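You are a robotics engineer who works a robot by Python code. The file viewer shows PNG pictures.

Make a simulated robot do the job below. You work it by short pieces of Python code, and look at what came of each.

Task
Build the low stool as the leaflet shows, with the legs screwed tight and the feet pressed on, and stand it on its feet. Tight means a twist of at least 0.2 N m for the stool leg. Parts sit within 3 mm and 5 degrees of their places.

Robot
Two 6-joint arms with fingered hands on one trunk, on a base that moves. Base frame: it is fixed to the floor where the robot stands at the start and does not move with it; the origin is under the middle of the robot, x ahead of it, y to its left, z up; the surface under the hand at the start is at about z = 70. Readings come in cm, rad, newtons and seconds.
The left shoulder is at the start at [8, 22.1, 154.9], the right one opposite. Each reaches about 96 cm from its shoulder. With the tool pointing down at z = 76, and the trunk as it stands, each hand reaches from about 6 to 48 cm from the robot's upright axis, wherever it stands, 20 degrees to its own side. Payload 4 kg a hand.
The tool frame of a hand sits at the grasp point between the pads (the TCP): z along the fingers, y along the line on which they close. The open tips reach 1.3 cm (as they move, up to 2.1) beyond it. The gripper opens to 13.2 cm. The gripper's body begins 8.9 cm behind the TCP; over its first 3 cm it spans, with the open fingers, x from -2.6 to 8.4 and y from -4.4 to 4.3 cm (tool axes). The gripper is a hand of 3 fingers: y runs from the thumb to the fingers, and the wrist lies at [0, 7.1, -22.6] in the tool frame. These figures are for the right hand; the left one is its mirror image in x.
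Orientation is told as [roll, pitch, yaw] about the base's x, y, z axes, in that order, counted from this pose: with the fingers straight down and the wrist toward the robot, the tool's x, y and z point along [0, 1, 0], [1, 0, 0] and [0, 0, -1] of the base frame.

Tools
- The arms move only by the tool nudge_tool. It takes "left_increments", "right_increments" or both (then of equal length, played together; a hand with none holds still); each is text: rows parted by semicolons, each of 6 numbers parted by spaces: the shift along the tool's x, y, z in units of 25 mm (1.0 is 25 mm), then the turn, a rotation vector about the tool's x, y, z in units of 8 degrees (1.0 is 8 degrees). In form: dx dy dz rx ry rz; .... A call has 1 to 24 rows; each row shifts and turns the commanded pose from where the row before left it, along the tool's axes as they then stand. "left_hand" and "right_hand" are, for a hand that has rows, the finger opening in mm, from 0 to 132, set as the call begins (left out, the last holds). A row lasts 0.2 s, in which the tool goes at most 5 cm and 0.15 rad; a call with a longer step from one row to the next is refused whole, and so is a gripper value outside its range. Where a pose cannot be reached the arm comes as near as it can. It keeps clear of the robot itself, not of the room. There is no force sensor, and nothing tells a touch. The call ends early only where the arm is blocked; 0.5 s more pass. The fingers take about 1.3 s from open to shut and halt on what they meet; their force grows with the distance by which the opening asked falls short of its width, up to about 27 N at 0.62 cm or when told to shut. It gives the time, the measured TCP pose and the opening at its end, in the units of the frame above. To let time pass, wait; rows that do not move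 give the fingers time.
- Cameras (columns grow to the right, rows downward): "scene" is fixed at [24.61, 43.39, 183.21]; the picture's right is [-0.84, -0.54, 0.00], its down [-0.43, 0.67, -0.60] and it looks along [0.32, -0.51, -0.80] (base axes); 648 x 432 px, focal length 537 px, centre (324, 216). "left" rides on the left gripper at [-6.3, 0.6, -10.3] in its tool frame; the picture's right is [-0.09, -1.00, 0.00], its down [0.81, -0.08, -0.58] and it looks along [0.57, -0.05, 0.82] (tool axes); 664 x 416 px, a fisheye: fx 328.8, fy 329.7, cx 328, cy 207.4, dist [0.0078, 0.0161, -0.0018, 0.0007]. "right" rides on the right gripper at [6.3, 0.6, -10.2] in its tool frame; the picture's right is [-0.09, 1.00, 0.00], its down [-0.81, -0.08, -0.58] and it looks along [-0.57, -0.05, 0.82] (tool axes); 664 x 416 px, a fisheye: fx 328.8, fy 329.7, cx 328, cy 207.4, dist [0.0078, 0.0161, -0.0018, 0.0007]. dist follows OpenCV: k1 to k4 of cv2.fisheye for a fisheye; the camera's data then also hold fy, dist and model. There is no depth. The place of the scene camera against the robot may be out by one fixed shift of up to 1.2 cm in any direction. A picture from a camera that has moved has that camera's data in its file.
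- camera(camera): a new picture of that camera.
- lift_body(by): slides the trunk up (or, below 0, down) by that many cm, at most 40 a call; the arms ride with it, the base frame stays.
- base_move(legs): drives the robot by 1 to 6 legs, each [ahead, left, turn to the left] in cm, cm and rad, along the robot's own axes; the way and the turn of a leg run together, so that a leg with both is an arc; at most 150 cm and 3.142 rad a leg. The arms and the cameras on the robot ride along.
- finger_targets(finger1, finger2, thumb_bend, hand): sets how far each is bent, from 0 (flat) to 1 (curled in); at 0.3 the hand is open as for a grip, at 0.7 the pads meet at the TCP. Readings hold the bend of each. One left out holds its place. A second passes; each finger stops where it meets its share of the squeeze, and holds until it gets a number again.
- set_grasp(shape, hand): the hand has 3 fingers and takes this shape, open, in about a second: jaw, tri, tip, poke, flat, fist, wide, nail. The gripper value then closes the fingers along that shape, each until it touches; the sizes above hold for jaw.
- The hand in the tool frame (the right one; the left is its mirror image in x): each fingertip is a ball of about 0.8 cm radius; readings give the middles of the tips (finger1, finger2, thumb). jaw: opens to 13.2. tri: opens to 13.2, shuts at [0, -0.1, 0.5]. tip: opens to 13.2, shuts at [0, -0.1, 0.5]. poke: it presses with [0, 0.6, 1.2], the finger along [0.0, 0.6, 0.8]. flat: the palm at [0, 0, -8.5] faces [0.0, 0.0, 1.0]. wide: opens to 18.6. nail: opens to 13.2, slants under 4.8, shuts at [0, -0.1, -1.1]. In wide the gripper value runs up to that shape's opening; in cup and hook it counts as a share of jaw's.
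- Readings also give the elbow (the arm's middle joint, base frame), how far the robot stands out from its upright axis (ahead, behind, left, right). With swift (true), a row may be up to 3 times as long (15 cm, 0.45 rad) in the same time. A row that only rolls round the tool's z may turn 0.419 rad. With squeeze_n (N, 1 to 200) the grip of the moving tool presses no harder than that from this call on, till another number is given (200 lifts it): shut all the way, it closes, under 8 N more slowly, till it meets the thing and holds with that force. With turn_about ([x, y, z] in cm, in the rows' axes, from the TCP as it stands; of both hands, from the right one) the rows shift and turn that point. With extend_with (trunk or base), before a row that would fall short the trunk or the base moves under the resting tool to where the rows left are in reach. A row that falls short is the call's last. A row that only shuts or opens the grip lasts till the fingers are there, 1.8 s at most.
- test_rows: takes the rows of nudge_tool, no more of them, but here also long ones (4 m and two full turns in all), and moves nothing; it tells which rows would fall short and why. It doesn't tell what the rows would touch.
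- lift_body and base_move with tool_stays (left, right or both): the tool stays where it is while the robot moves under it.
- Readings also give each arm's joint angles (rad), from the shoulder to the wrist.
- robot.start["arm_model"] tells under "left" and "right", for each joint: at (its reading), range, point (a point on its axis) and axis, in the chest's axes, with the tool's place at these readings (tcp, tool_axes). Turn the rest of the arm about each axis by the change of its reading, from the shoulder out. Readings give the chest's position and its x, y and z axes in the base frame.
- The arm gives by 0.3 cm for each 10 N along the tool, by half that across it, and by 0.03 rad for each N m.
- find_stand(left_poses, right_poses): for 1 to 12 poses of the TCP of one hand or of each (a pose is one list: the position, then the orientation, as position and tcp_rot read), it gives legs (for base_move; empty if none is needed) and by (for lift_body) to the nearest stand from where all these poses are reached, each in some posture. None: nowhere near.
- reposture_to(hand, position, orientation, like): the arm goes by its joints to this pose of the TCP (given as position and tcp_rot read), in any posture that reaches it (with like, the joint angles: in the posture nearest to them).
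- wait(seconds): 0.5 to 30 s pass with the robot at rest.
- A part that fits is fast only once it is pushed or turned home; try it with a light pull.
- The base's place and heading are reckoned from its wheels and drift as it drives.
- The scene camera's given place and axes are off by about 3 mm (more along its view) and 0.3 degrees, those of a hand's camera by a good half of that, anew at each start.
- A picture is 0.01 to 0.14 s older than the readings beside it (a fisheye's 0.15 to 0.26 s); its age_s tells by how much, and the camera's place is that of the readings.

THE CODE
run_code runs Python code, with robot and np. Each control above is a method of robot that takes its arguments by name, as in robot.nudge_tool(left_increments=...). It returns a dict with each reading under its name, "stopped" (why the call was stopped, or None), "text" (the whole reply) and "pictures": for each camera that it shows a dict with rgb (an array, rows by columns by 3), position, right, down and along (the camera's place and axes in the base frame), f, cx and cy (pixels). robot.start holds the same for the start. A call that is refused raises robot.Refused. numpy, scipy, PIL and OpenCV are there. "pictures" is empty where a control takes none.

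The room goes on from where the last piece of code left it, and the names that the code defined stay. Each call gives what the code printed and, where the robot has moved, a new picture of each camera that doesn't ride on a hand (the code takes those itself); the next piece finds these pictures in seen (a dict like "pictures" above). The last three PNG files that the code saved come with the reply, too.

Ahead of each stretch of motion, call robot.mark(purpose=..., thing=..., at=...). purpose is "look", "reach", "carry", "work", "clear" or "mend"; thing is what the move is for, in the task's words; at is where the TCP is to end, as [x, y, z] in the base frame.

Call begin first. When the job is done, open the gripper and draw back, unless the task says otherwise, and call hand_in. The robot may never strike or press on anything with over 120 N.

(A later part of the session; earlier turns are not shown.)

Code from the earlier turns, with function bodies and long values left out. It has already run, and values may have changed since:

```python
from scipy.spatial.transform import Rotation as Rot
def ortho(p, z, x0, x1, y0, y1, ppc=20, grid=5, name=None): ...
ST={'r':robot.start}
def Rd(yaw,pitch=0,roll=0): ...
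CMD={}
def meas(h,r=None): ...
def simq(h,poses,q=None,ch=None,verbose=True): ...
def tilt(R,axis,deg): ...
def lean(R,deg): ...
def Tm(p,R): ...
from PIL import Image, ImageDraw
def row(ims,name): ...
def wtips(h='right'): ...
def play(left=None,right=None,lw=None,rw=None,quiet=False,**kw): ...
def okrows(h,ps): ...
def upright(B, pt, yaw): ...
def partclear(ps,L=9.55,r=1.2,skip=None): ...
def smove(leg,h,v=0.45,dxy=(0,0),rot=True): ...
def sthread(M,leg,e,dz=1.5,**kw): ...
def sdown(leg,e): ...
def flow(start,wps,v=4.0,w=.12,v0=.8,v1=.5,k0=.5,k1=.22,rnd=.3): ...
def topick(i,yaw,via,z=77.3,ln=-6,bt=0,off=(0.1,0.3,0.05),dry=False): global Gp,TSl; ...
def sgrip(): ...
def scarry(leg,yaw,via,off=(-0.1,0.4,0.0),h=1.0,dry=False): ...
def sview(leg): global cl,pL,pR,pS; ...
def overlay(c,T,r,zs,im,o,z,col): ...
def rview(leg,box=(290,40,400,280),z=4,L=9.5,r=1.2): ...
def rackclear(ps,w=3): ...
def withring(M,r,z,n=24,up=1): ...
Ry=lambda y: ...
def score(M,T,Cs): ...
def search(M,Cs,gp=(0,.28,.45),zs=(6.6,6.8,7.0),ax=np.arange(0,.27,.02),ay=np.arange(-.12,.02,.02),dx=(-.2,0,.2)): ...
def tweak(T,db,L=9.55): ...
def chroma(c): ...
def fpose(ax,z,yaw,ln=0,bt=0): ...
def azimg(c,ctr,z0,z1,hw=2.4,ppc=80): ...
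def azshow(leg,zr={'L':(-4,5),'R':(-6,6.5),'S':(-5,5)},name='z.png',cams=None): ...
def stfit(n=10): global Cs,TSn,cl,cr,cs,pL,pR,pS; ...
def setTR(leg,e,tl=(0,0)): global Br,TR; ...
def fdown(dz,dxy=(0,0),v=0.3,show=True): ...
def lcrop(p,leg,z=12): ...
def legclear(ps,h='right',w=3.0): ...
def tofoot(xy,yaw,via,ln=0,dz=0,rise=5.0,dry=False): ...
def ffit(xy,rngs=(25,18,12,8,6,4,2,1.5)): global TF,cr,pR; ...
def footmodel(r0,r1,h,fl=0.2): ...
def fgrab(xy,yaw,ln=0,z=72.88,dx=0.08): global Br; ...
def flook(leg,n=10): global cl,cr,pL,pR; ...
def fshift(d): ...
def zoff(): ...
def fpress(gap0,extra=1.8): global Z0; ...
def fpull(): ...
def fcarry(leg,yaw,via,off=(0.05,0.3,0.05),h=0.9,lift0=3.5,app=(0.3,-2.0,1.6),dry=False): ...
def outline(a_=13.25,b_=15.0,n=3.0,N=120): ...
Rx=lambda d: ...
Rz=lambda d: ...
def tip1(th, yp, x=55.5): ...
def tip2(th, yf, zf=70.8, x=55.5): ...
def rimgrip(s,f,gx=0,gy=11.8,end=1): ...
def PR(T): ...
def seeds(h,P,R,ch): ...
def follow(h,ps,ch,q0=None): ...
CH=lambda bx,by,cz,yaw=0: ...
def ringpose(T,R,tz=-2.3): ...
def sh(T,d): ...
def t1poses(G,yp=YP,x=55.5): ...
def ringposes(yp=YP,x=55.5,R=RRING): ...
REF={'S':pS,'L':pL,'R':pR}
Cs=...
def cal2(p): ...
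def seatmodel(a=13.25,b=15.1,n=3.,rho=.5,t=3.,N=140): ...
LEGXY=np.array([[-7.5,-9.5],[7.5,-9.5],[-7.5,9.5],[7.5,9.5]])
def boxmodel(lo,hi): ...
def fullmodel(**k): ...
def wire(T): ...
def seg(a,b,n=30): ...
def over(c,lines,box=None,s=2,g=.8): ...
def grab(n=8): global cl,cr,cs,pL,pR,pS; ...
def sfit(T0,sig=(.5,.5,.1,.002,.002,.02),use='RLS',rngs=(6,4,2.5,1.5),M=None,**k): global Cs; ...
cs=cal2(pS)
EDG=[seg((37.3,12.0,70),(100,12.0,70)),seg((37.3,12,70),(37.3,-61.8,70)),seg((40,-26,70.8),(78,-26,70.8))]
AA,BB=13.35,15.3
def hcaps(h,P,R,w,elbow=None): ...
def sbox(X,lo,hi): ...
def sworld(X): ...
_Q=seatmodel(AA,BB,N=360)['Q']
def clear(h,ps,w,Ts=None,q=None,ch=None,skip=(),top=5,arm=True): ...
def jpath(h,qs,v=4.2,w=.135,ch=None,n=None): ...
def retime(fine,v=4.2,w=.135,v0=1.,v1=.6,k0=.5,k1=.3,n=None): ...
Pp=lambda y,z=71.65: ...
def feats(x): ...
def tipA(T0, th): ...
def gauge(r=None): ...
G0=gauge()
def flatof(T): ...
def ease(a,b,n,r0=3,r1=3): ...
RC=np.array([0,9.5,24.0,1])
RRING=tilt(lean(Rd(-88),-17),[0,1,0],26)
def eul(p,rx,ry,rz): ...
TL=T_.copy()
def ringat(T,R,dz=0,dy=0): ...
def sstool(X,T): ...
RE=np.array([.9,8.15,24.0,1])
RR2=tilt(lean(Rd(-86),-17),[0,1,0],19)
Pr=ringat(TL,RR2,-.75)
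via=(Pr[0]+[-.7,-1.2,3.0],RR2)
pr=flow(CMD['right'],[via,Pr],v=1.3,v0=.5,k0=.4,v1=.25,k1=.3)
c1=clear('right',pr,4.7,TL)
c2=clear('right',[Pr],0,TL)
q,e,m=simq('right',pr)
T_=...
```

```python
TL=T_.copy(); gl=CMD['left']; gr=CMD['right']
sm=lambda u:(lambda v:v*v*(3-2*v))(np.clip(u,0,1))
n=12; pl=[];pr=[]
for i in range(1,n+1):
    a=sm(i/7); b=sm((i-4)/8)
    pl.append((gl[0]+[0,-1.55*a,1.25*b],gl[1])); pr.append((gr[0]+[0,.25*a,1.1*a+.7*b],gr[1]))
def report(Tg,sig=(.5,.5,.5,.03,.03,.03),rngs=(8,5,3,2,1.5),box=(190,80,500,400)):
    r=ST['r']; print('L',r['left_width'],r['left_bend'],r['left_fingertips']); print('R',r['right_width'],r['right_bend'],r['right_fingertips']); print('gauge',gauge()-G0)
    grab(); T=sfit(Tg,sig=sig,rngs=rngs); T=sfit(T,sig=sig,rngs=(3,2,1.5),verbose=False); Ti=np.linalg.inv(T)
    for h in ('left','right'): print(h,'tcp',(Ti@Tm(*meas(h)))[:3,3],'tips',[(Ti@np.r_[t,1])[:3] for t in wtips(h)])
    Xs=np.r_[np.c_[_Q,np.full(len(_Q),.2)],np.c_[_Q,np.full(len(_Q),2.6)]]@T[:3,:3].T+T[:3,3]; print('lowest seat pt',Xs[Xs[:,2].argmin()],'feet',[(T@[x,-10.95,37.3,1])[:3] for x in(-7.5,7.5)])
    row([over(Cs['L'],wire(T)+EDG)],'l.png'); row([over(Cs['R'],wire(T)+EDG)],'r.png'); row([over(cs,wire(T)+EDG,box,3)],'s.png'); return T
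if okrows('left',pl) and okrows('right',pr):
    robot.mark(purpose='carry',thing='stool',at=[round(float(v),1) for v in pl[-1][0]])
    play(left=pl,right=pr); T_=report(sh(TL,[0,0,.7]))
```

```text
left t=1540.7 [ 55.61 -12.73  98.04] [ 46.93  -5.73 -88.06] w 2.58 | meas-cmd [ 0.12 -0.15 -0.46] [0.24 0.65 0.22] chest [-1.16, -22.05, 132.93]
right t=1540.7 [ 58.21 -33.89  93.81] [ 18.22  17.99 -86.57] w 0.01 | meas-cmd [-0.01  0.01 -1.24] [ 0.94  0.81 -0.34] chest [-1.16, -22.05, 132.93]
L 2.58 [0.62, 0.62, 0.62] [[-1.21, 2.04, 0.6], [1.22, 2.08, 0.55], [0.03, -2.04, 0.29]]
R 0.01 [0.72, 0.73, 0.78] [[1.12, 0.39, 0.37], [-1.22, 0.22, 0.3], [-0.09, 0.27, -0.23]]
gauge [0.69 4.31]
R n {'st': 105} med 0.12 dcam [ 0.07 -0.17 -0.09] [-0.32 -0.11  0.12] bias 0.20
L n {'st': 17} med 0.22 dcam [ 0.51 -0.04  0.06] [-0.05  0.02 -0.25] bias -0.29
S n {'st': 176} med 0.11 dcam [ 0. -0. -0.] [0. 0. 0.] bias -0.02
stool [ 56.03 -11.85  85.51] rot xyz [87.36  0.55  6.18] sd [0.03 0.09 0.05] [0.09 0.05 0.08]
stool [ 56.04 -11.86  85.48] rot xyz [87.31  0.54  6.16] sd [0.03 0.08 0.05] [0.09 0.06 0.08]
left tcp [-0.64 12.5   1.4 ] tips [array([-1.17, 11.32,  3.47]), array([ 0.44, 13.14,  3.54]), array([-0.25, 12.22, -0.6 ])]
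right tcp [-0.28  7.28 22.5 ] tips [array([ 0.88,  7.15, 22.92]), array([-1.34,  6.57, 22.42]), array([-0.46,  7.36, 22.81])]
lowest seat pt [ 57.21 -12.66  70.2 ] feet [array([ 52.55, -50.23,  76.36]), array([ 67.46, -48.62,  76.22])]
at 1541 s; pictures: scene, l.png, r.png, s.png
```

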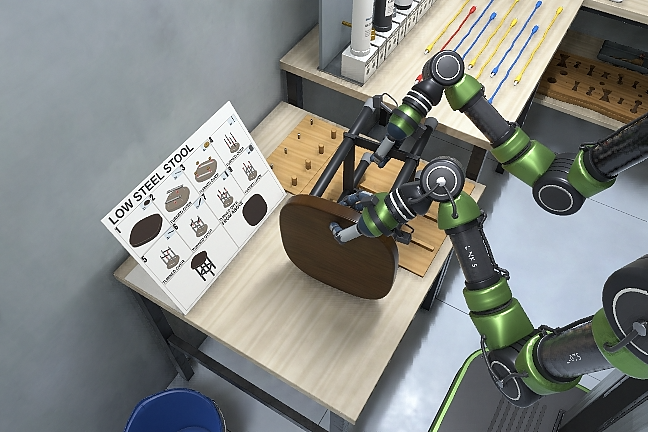

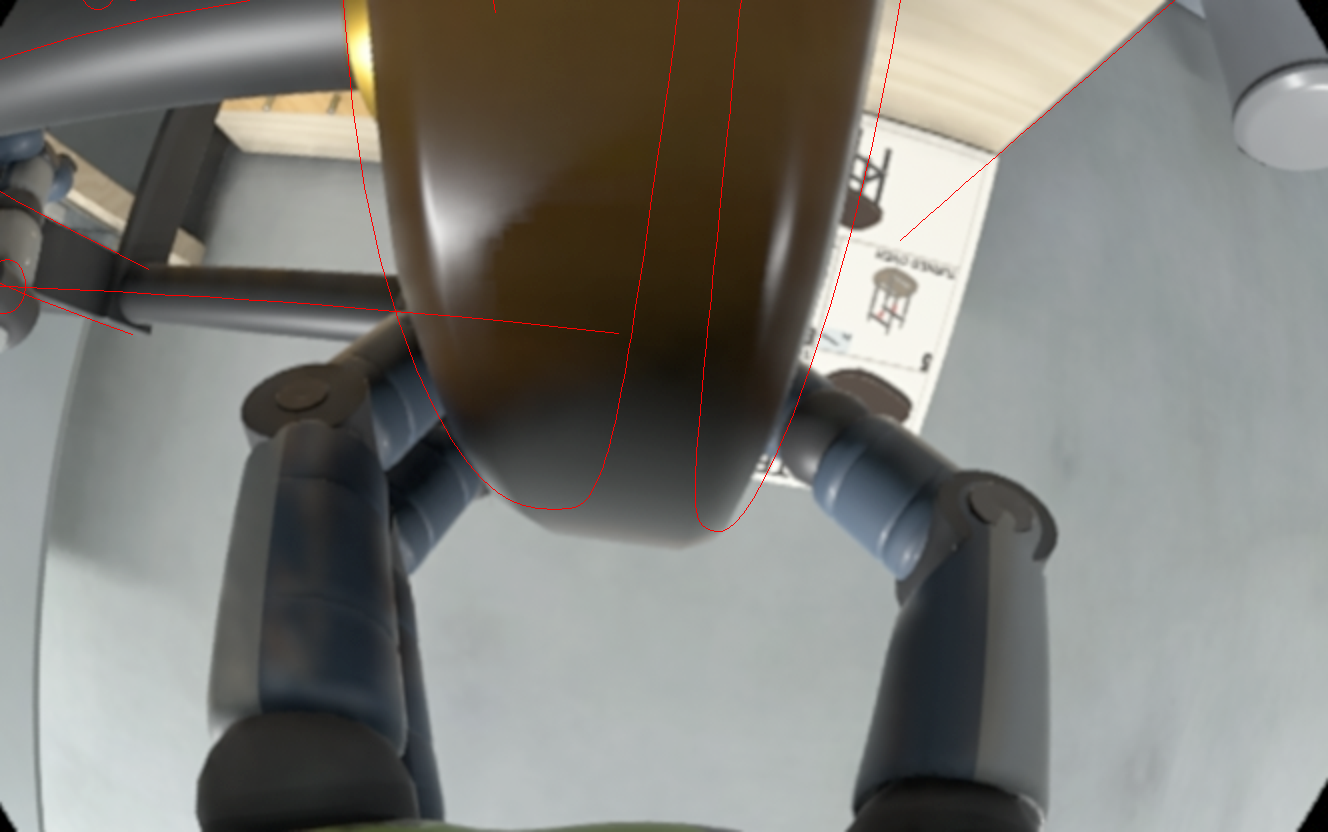

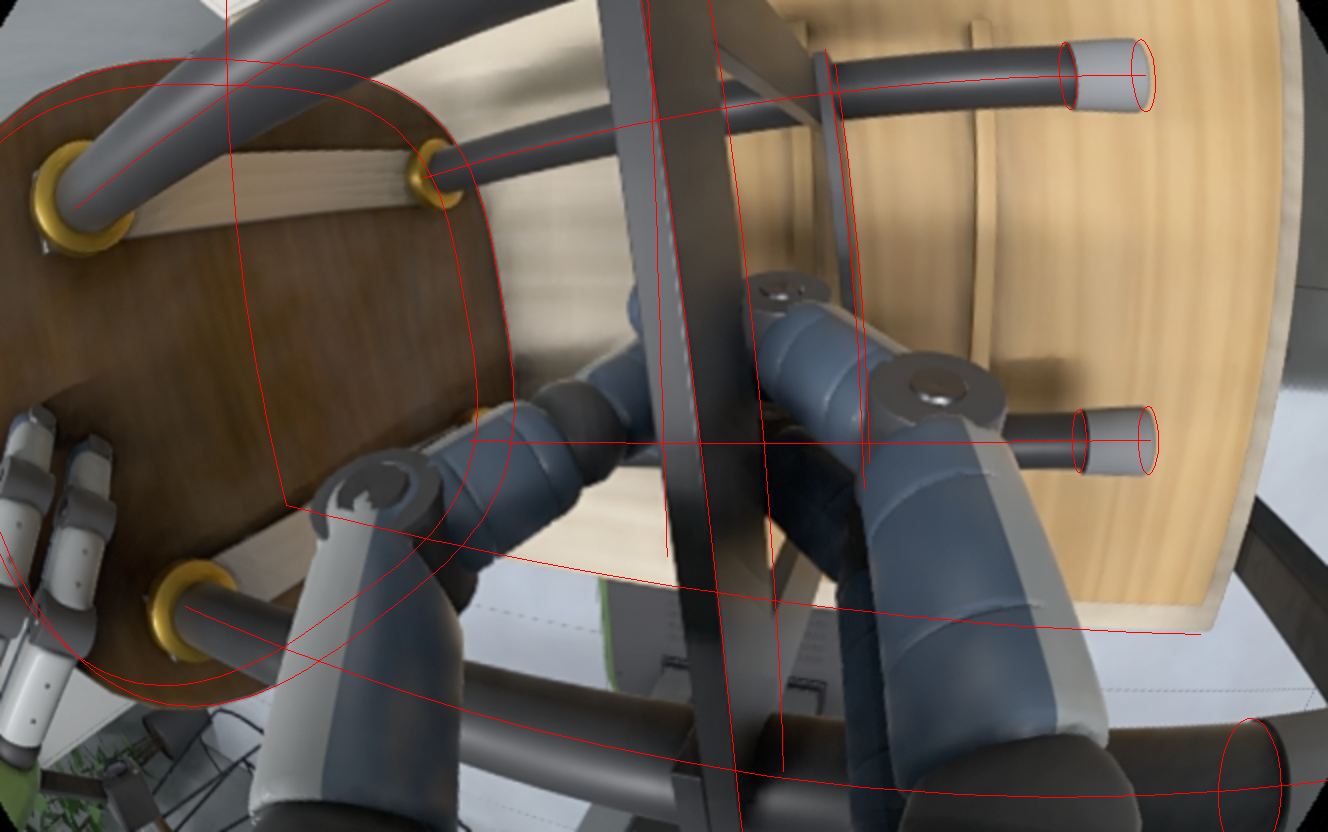

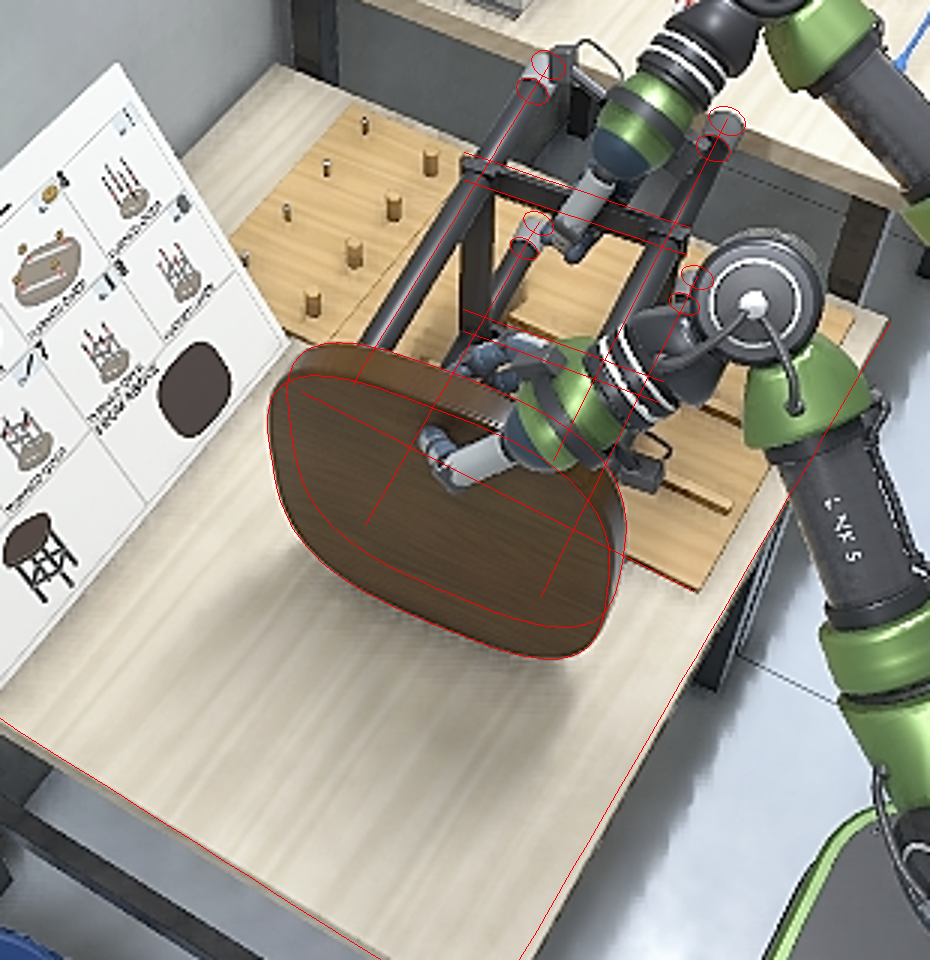

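```python
TL=T_.copy(); e0=Rot.from_matrix(TL[:3,:3]).as_euler('xyz',degrees=True); Ti=np.linalg.inv(TL)
GLc=Ti@Tm(*CMD['left']); pRl=(Ti@np.r_[CMD['right'][0],1]); RRc=CMD['right'][1]; gp=np.array([0,12.3,1.4]); PV=np.array([0,-10.95,37.3])
def bypt(loc,world,rx,ry,rz):
    T=eul([0,0,0],rx,ry,rz); T[:3,3]=np.array(world)-T[:3,:3]@loc; return T
TE=bypt(PV,[56.3,-28.3,71.6],95.3,0.3,1.5); g0=(TL@np.r_[gp,1])[:3]; g1=(TE@np.r_[gp,1])[:3]
Xs=np.r_[np.c_[_Q,np.full(len(_Q),.2)],np.c_[_Q,np.full(len(_Q),2.6)]]
print(g0,g1,(Xs@TE[:3,:3].T+TE[:3,3])[:,2].min())
n=24; Ts_=[]
for i in range(1,n+1):
    a=sm((i-1.5)/19.5); up=sm(i/4); b=sm((i-13)/11)
    p=g0+(g1-g0)*[a,a,0]+[0,0,.9*up+(g1[2]-g0[2]-.9)*b]
    Ts_.append(bypt(gp,p,e0[0]+(95.3-e0[0])*b,e0[1]+(.3-e0[1])*a,e0[2]+(1.5-e0[2])*a))
yawof=lambda T:Rot.from_matrix(T[:3,:3]).as_euler('xyz',degrees=True)[2]
pl=[PR(T@GLc) for T in Ts_]; pr=[((T@pRl)[:3]+[0,.15*sm(i/4),0],Rz(yawof(T)-e0[2])@RRc) for i,T in enumerate(Ts_)]
LOW=np.array([[x,y,z] for x in(-7.5,7.5) for y,z in [(-11,23.3),(-11,24.4)]+[(-10.7,z) for z in np.arange(5,34,1.)]+[(-10.85,34.2),(-10.9,35.5),(-11,37.4)]])
for i,T in enumerate(Ts_):
    D=sworld(LOW@T[:3,:3].T+T[:3,3]); 
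    if i%2 or i>18: print(i,{k:round(float(D[k].min()),1) for k in('tray','ribs')},'seat %.2f'%(Xs@T[:3,:3].T+T[:3,3])[:,2].min(),(T@np.r_[PV,1])[:3])
simq('left',pl); simq('right',pr); clear('right',pr,0,Ts_); print(okrows('left',pl),okrows('right',pr))
```

```text
[ 56.24 -12.67  97.83] [55.56  5.29 98.07] 70.47073136301789
1 {'tray': 5.1, 'ribs': 3.9} seat 70.65 [ 60.   -49.39  76.74]
3 {'tray': 5.5, 'ribs': 4.4} seat 71.10 [ 59.85 -48.63  77.19]
5 {'tray': 5.6, 'ribs': 4.4} seat 71.10 [ 59.52 -47.04  77.19]
7 {'tray': 5.6, 'ribs': 4.5} seat 71.10 [ 59.08 -44.84  77.19]
9 {'tray': 5.6, 'ribs': 4.9} seat 71.10 [ 58.56 -42.27  77.19]
11 {'tray': 5.7, 'ribs': 5.0} seat 71.10 [ 58.01 -39.54  77.19]
13 {'tray': 6.0, 'ribs': 4.9} seat 71.08 [ 57.47 -36.83  77.05]
15 {'tray': 5.2, 'ribs': 4.0} seat 70.99 [ 56.97 -34.01  76.13]
17 {'tray': 3.8, 'ribs': 2.9} seat 70.83 [ 56.59 -31.43  74.72]
19 {'tray': 2.3, 'ribs': 3.2} seat 70.64 [ 56.36 -29.51  73.23]
20 {'tray': 1.7, 'ribs': 3.6} seat 70.57 [ 56.32 -28.96  72.58]
21 {'tray': 1.2, 'ribs': 3.9} seat 70.51 [ 56.31 -28.62  72.07]
22 {'tray': 0.8, 'ribs': 4.1} seat 70.48 [ 56.3  -28.39  71.72]
23 {'tray': 0.7, 'ribs': 4.2} seat 70.47 [ 56.3 -28.3  71.6]
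left 24 rows; err 0.01 margin (0.206, 'row', 2, 'joint', 4) max dq 0.04 q [-0.05 -0.03  2.28 -0.73 -1.44 -1.5 ]
right 24 rows; err 0.01 margin (0.267, 'row', 1, 'joint', 4) max dq 0.03 q [-0.36  0.25  1.82  0.77 -1.35  1.98]
right clear: [('rails', (-1.0, 'f1tip', 23)), ('legs', (2.2, 'f2prox', 1)), ('feet', (6.3, 'f2prox', 1)), ('bars', (15.1, 'thprox', 23)), ('seat', (15.2, 'thprox', 22))]
True True
at 1541 s; pictures: scene
```

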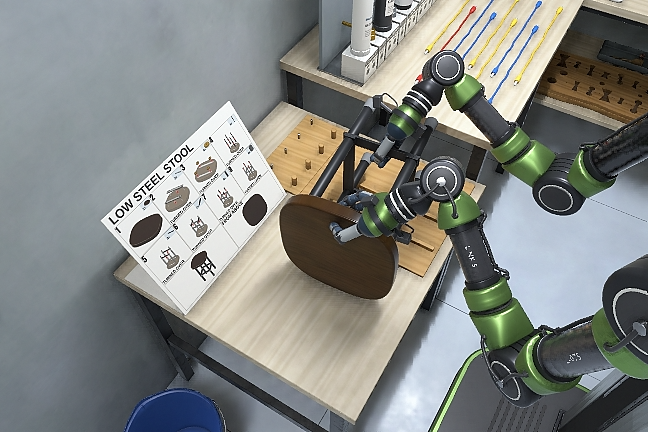

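```python
THE=96.2; TE=bypt(PV,[56.3,-28.3,71.6],THE,0.3,1.5); g1=(TE@np.r_[gp,1])[:3]; Ts_=[]
for i in range(1,n+1):
    a=sm((i-1.5)/19.5); up=sm(i/4); b=sm((i-13)/11)
    p=g0+(g1-g0)*[a,a,0]+[0,0,.9*up+(g1[2]-g0[2]-.9)*b]
    Ts_.append(bypt(gp,p,e0[0]+(THE-e0[0])*b,e0[1]+(.3-e0[1])*a,e0[2]+(1.5-e0[2])*a))
pl=[PR(T@GLc) for T in Ts_]; pr=[((T@pRl)[:3]+[0,.15*sm(i/4),0],Rz(yawof(T)-e0[2])@RRc) for i,T in enumerate(Ts_)]
if okrows('left',pl) and okrows('right',pr):
    robot.mark(purpose='carry',thing='stool',at=[round(float(v),1) for v in pl[-1][0]])
    play(left=pl,right=pr); T_=report(TE,box=(160,120,470,432))
```

```text
left t=1546.0 [54.81  4.93 98.84] [ 46.35   2.41 -92.65] w 2.68 | meas-cmd [-0.02  0.01 -0.44] [-0.44  0.77  0.44] chest [-1.38, -21.94, 133.06]
right t=1546.0 [ 55.87 -15.71  91.62] [ 18.22  17.3  -90.87] w 0.01 | meas-cmd [ 0.07 -0.09 -0.93] [0.31 0.74 0.02] chest [-1.38, -21.94, 133.06]
L 2.68 [0.63, 0.64, 0.61] [[-1.28, 1.9, 0.53], [1.2, 1.8, 0.48], [0.01, -2.18, 0.32]]
R 0.01 [0.71, 0.73, 0.78] [[1.21, 0.52, 0.55], [-1.22, 0.22, 0.3], [0.05, 0.26, -0.22]]
gauge [0.12 3.55]
R n {'st': 112} med 0.15 dcam [-0.08 -0.35 -0.3 ] [-0.34  0.01  0.09] bias 0.14
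L n {'st': 29} med 0.12 dcam [ 0.6  -0.17  0.05] [-0.17 -0.2  -0.7 ] bias -0.03
S n {'st': 186} med 0.14 dcam [ 0. -0. -0.] [-0.  0.  0.] bias 0.03
stool [55.36  7.23 85.59] rot xyz [92.87  0.63  1.55] sd [0.03 0.09 0.05] [0.08 0.05 0.08]
stool [55.36  7.22 85.58] rot xyz [92.85  0.64  1.55] sd [0.03 0.08 0.04] [0.07 0.05 0.08]
left tcp [-0.76 13.35  1.62] tips [array([-1.38, 12.07,  3.49]), array([ 0.27, 13.92,  3.49]), array([-0.36, 13.13, -0.54])]
right tcp [-0.18  7.17 22.61] tips [array([ 1.12,  6.92, 23.13]), array([-1.24,  6.46, 22.61]), array([-0.22,  7.33, 22.92])]
lowest seat pt [56.46  5.42 70.16] feet [array([ 48.71, -29.68,  72.87]), array([ 63.71, -29.27,  72.7 ])]
at 1546 s; pictures: scene, l.png, r.png, s.png
```

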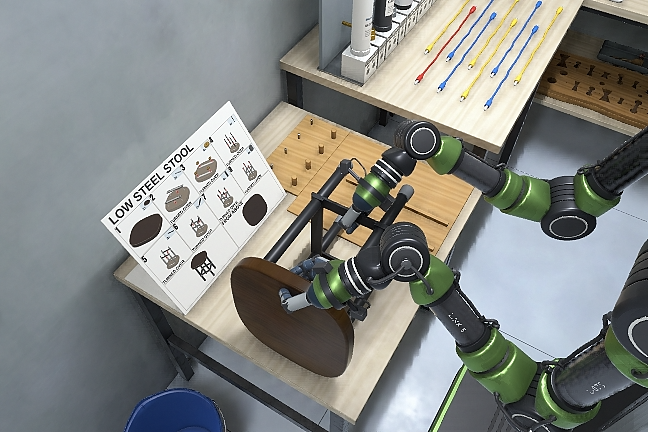

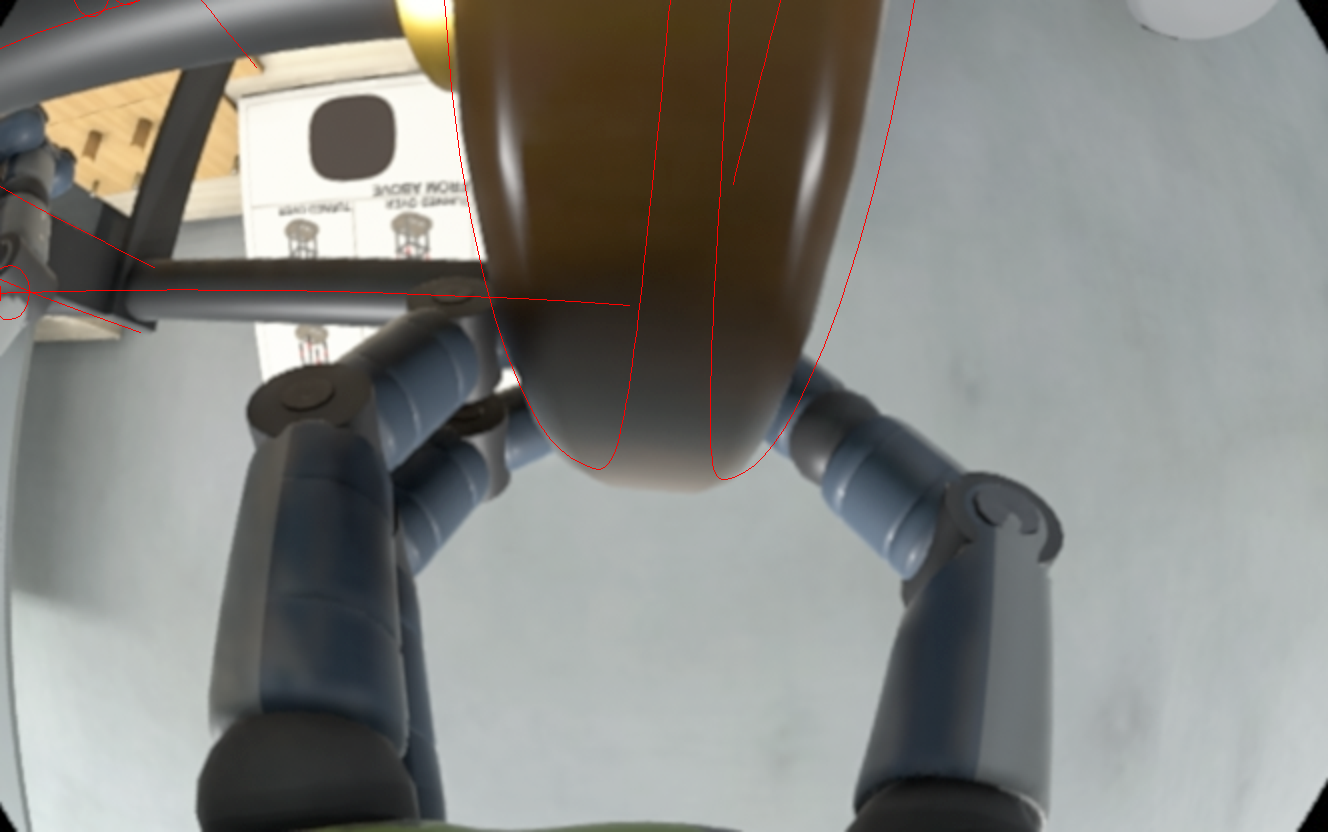

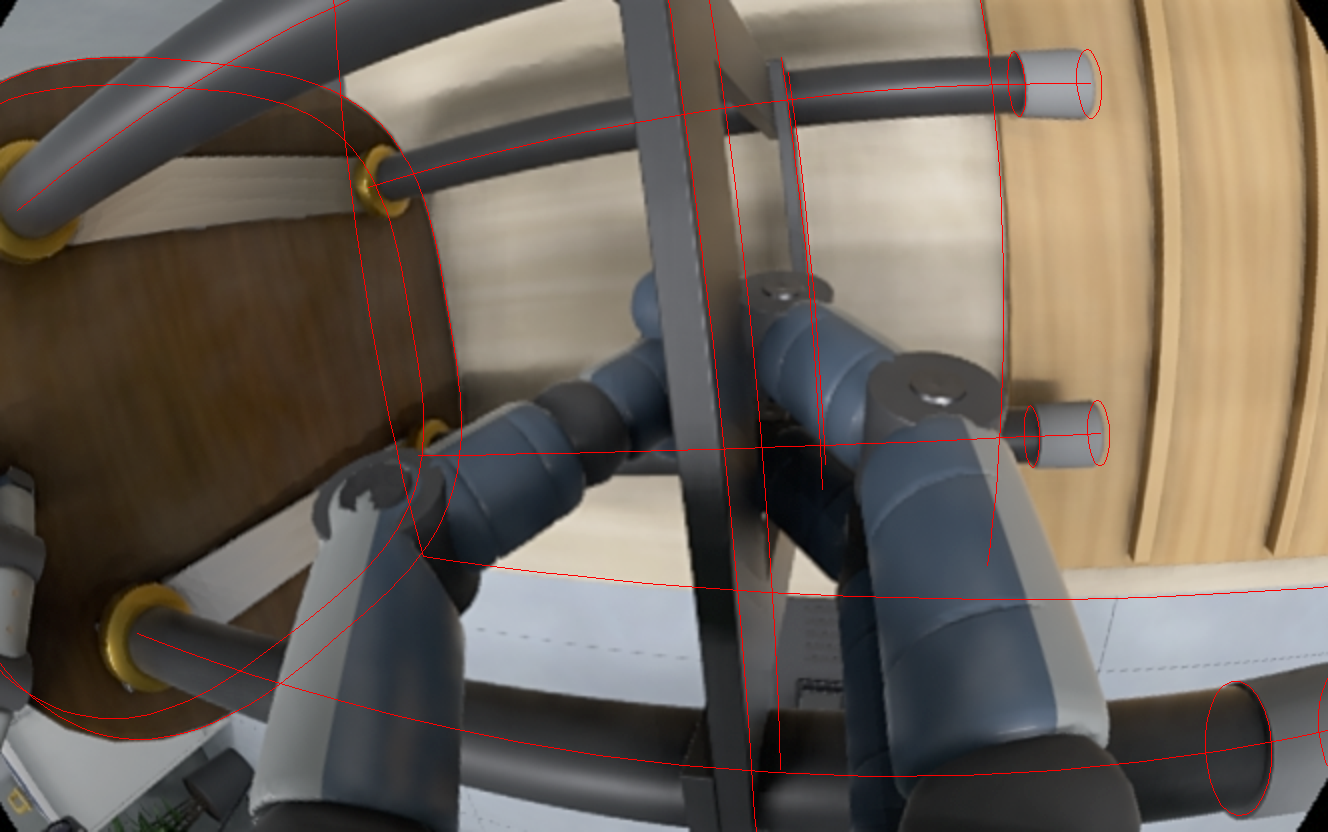

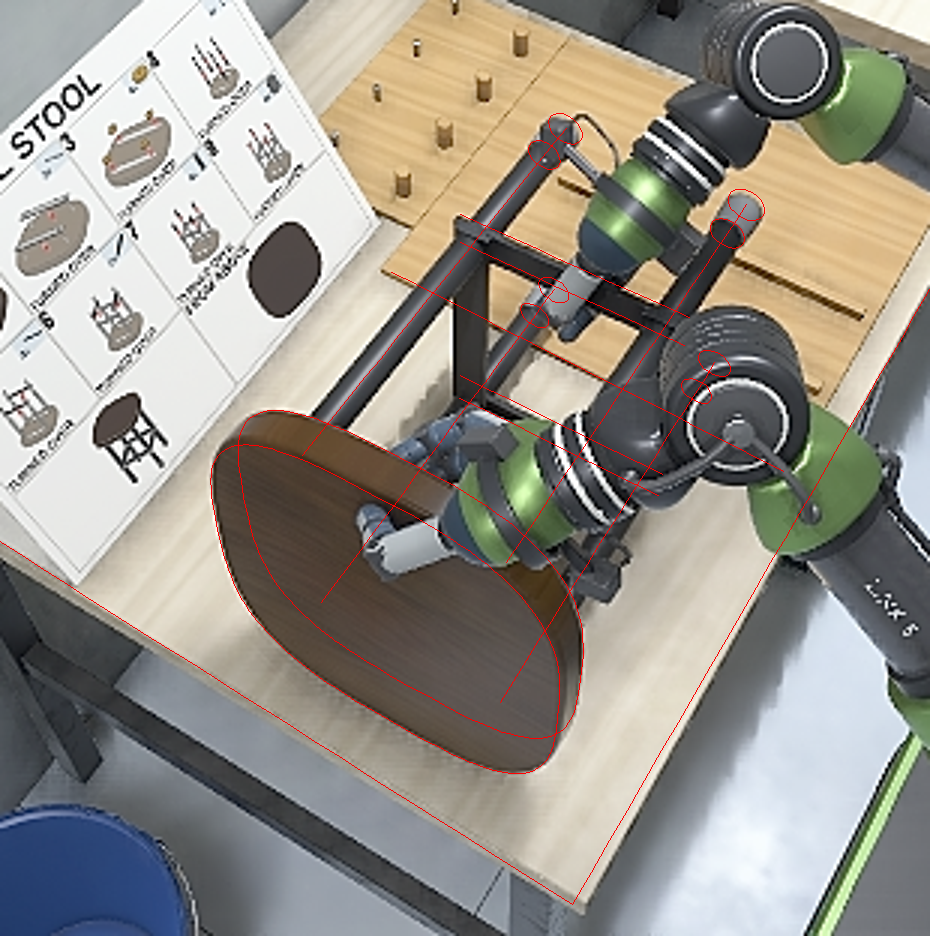

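```python
a=ortho(Cs['R'],72.05,38,74,-48,-22,ppc=28,grid=2); b=ortho(cal2(REF['S']),72.05,38,74,-48,-22,ppc=28,grid=2)
Image.fromarray(np.hstack([a,b])).save('o.png')
row([over(Cs['R'],[],(480,0,664,300),4)],'r.png')
```

```text
at 1546 s; pictures: o.png, r.png
```

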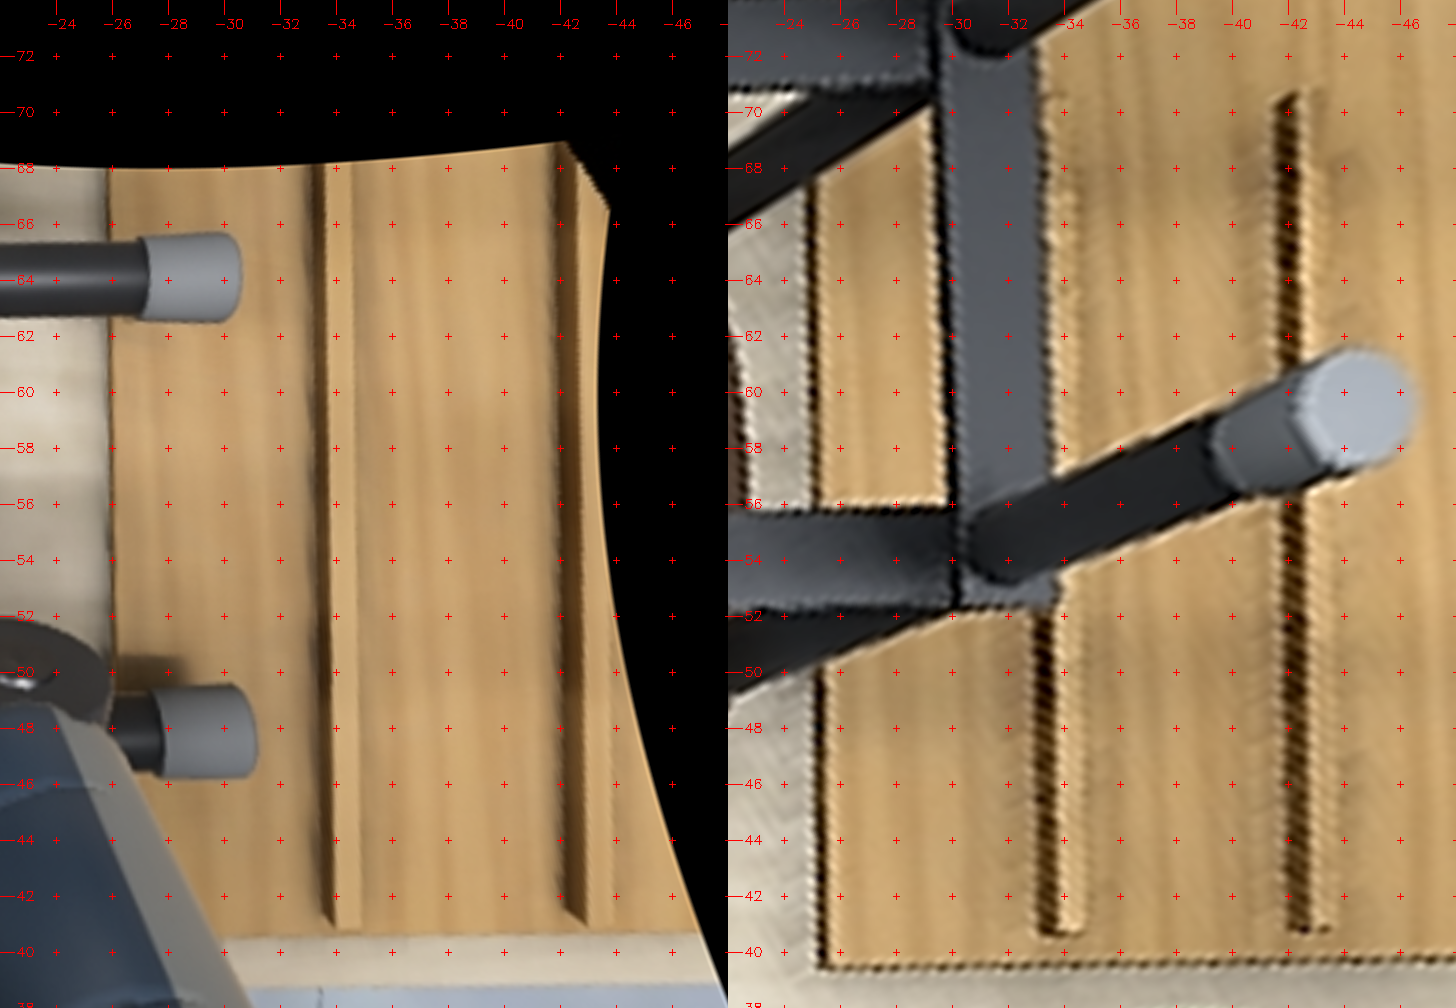

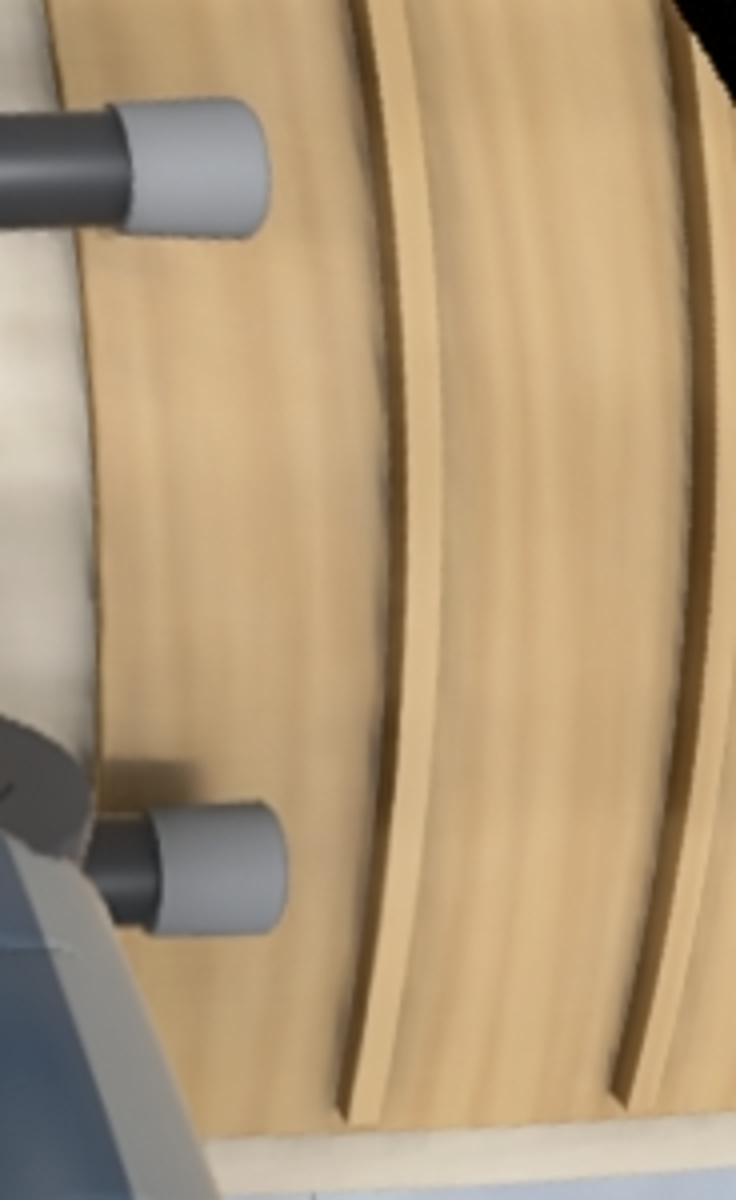

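```python
TL=T_.copy(); e0=Rot.from_matrix(TL[:3,:3]).as_euler('xyz',degrees=True); Ti=np.linalg.inv(TL)
GLc=Ti@Tm(*CMD['left']); pRl=(Ti@np.r_[CMD['right'][0],1]); RRc=CMD['right'][1]
lowest=lambda T:(Xs@T[:3,:3].T+T[:3,3])[:,2].min()
from scipy.optimize import brentq
def lying(y,zf,ry,rz,x=56.2): 
    th=brentq(lambda t:lowest(bypt(PV,[x,y,zf],t,ry,rz))-70.12,88,100); return bypt(PV,[x,y,zf],th,ry,rz),th
p0=(TL@np.r_[PV,1])[:3]; print(p0,lying(-33.5,70.85,0,.9)[1])
n=18; pl=[];pr=[]
for i in range(1,n+1):
    a=sm((i-1)/10); b=sm((i-4)/10); u=sm((i-11)/7)
    T,th=lying(p0[1]+(-33.55-p0[1])*a,p0[2]+(70.9-p0[2])*b,e0[1]*(1-a),e0[2]+(.9-e0[2])*a,p0[0])
    P,R=PR(T@GLc); pl.append((P+[0,-.3*sm(i/3)*(1-u),-.35*sm(i/3)-.3*u],R))
    pr.append(((T@pRl)[:3]+[0,.15*sm(i/3)-.5*u,-1.6*u],Rz(yawof(T)-e0[2])@RRc))
TE=T; print(pl[-1][0],pr[-1][0]); simq('left',pl); simq('right',pr); clear('right',pr[-1:],0,TE)
if okrows('left',pl) and okrows('right',pr):
    robot.mark(purpose='carry',thing='stool',at=[round(float(v),1) for v in pl[-1][0]])
    play(left=pl,right=pr); T_=report(TE,box=(160,120,470,432))
```

```text
[ 56.21 -29.48  72.79] 95.94924867625942
[54.95 -0.59 98.51] [ 55.75 -21.1   89.76]
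left 18 rows; err 0.01 margin (0.287, 'row', 0, 'joint', 2) max dq 0.03 q [-0.26 -0.02  2.23 -0.91 -1.5  -1.39]
right 18 rows; err 0.01 margin (0.607, 'row', 10, 'joint', 4) max dq 0.02 q [-0.23  0.19  1.83  0.85 -1.38  1.87]
right clear: [('rails', (0.8, 'f1tip', 0)), ('legs', (1.9, 'f2prox', 0)), ('feet', (6.2, 'f2prox', 0)), ('bars', (15.5, 'thprox', 0)), ('seat', (15.7, 'thprox', 0))]
left t=1550.7 [54.85 -0.3  98.94] [ 47.56   6.02 -92.99] w 2.74 | meas-cmd [-0.1   0.29  0.43] [ 0.07 -0.06  0.69] chest [-1.68, -21.69, 133.06]
right t=1550.7 [ 55.78 -20.87  89.78] [ 18.96  16.84 -91.27] w 0.01 | meas-cmd [0.03 0.23 0.02] [-0.15  0.04  0.04] chest [-1.68, -21.69, 133.06]
L 2.74 [0.65, 0.65, 0.6] [[-1.2, 1.7, 0.4], [1.18, 1.73, 0.34], [-0.07, -2.4, 0.3]]
R 0.01 [0.73, 0.73, 0.77] [[1.14, 0.11, 0.37], [-1.19, -0.1, 0.3], [-0.01, 0.27, -0.13]]
gauge [-1.44  0.47]
R n {'st': 102} med 0.17 dcam [-0.09 -0.35 -0.08] [-0.27  0.09  0.24] bias -0.11
L n {'st': 40} med 0.15 dcam [ 0.16 -0.02  0.01] [ 0.   -0.17 -0.51] bias 0.01
S n {'st': 172} med 0.06 dcam [ 0. -0.  0.] [0. 0. 0.] bias 0.06
stool [55.49  2.88 85.6 ] rot xyz [96.2   0.24  0.78] sd [0.03 0.08 0.05] [0.08 0.06 0.11]
stool [55.48  2.89 85.63] rot xyz [96.19  0.27  0.76] sd [0.03 0.08 0.05] [0.08 0.06 0.1 ]
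left tcp [-0.73 13.57  1.73] tips [array([-1.34, 12.41,  3.4 ]), array([ 0.19, 14.23,  3.53]), array([-0.4 , 13.31, -0.65])]
right tcp [-0.04  6.68 23.18] tips [array([ 1.16,  6.69, 23.33]), array([-1.05,  6.03, 22.92]), array([-0.1 ,  6.75, 23.47])]
lowest seat pt [56.38  1.97 70.14] feet [array([ 48.39, -33.11,  70.76]), array([ 63.39, -32.9 ,  70.69])]
at 1551 s; pictures: scene, l.png, r.png, s.png
```

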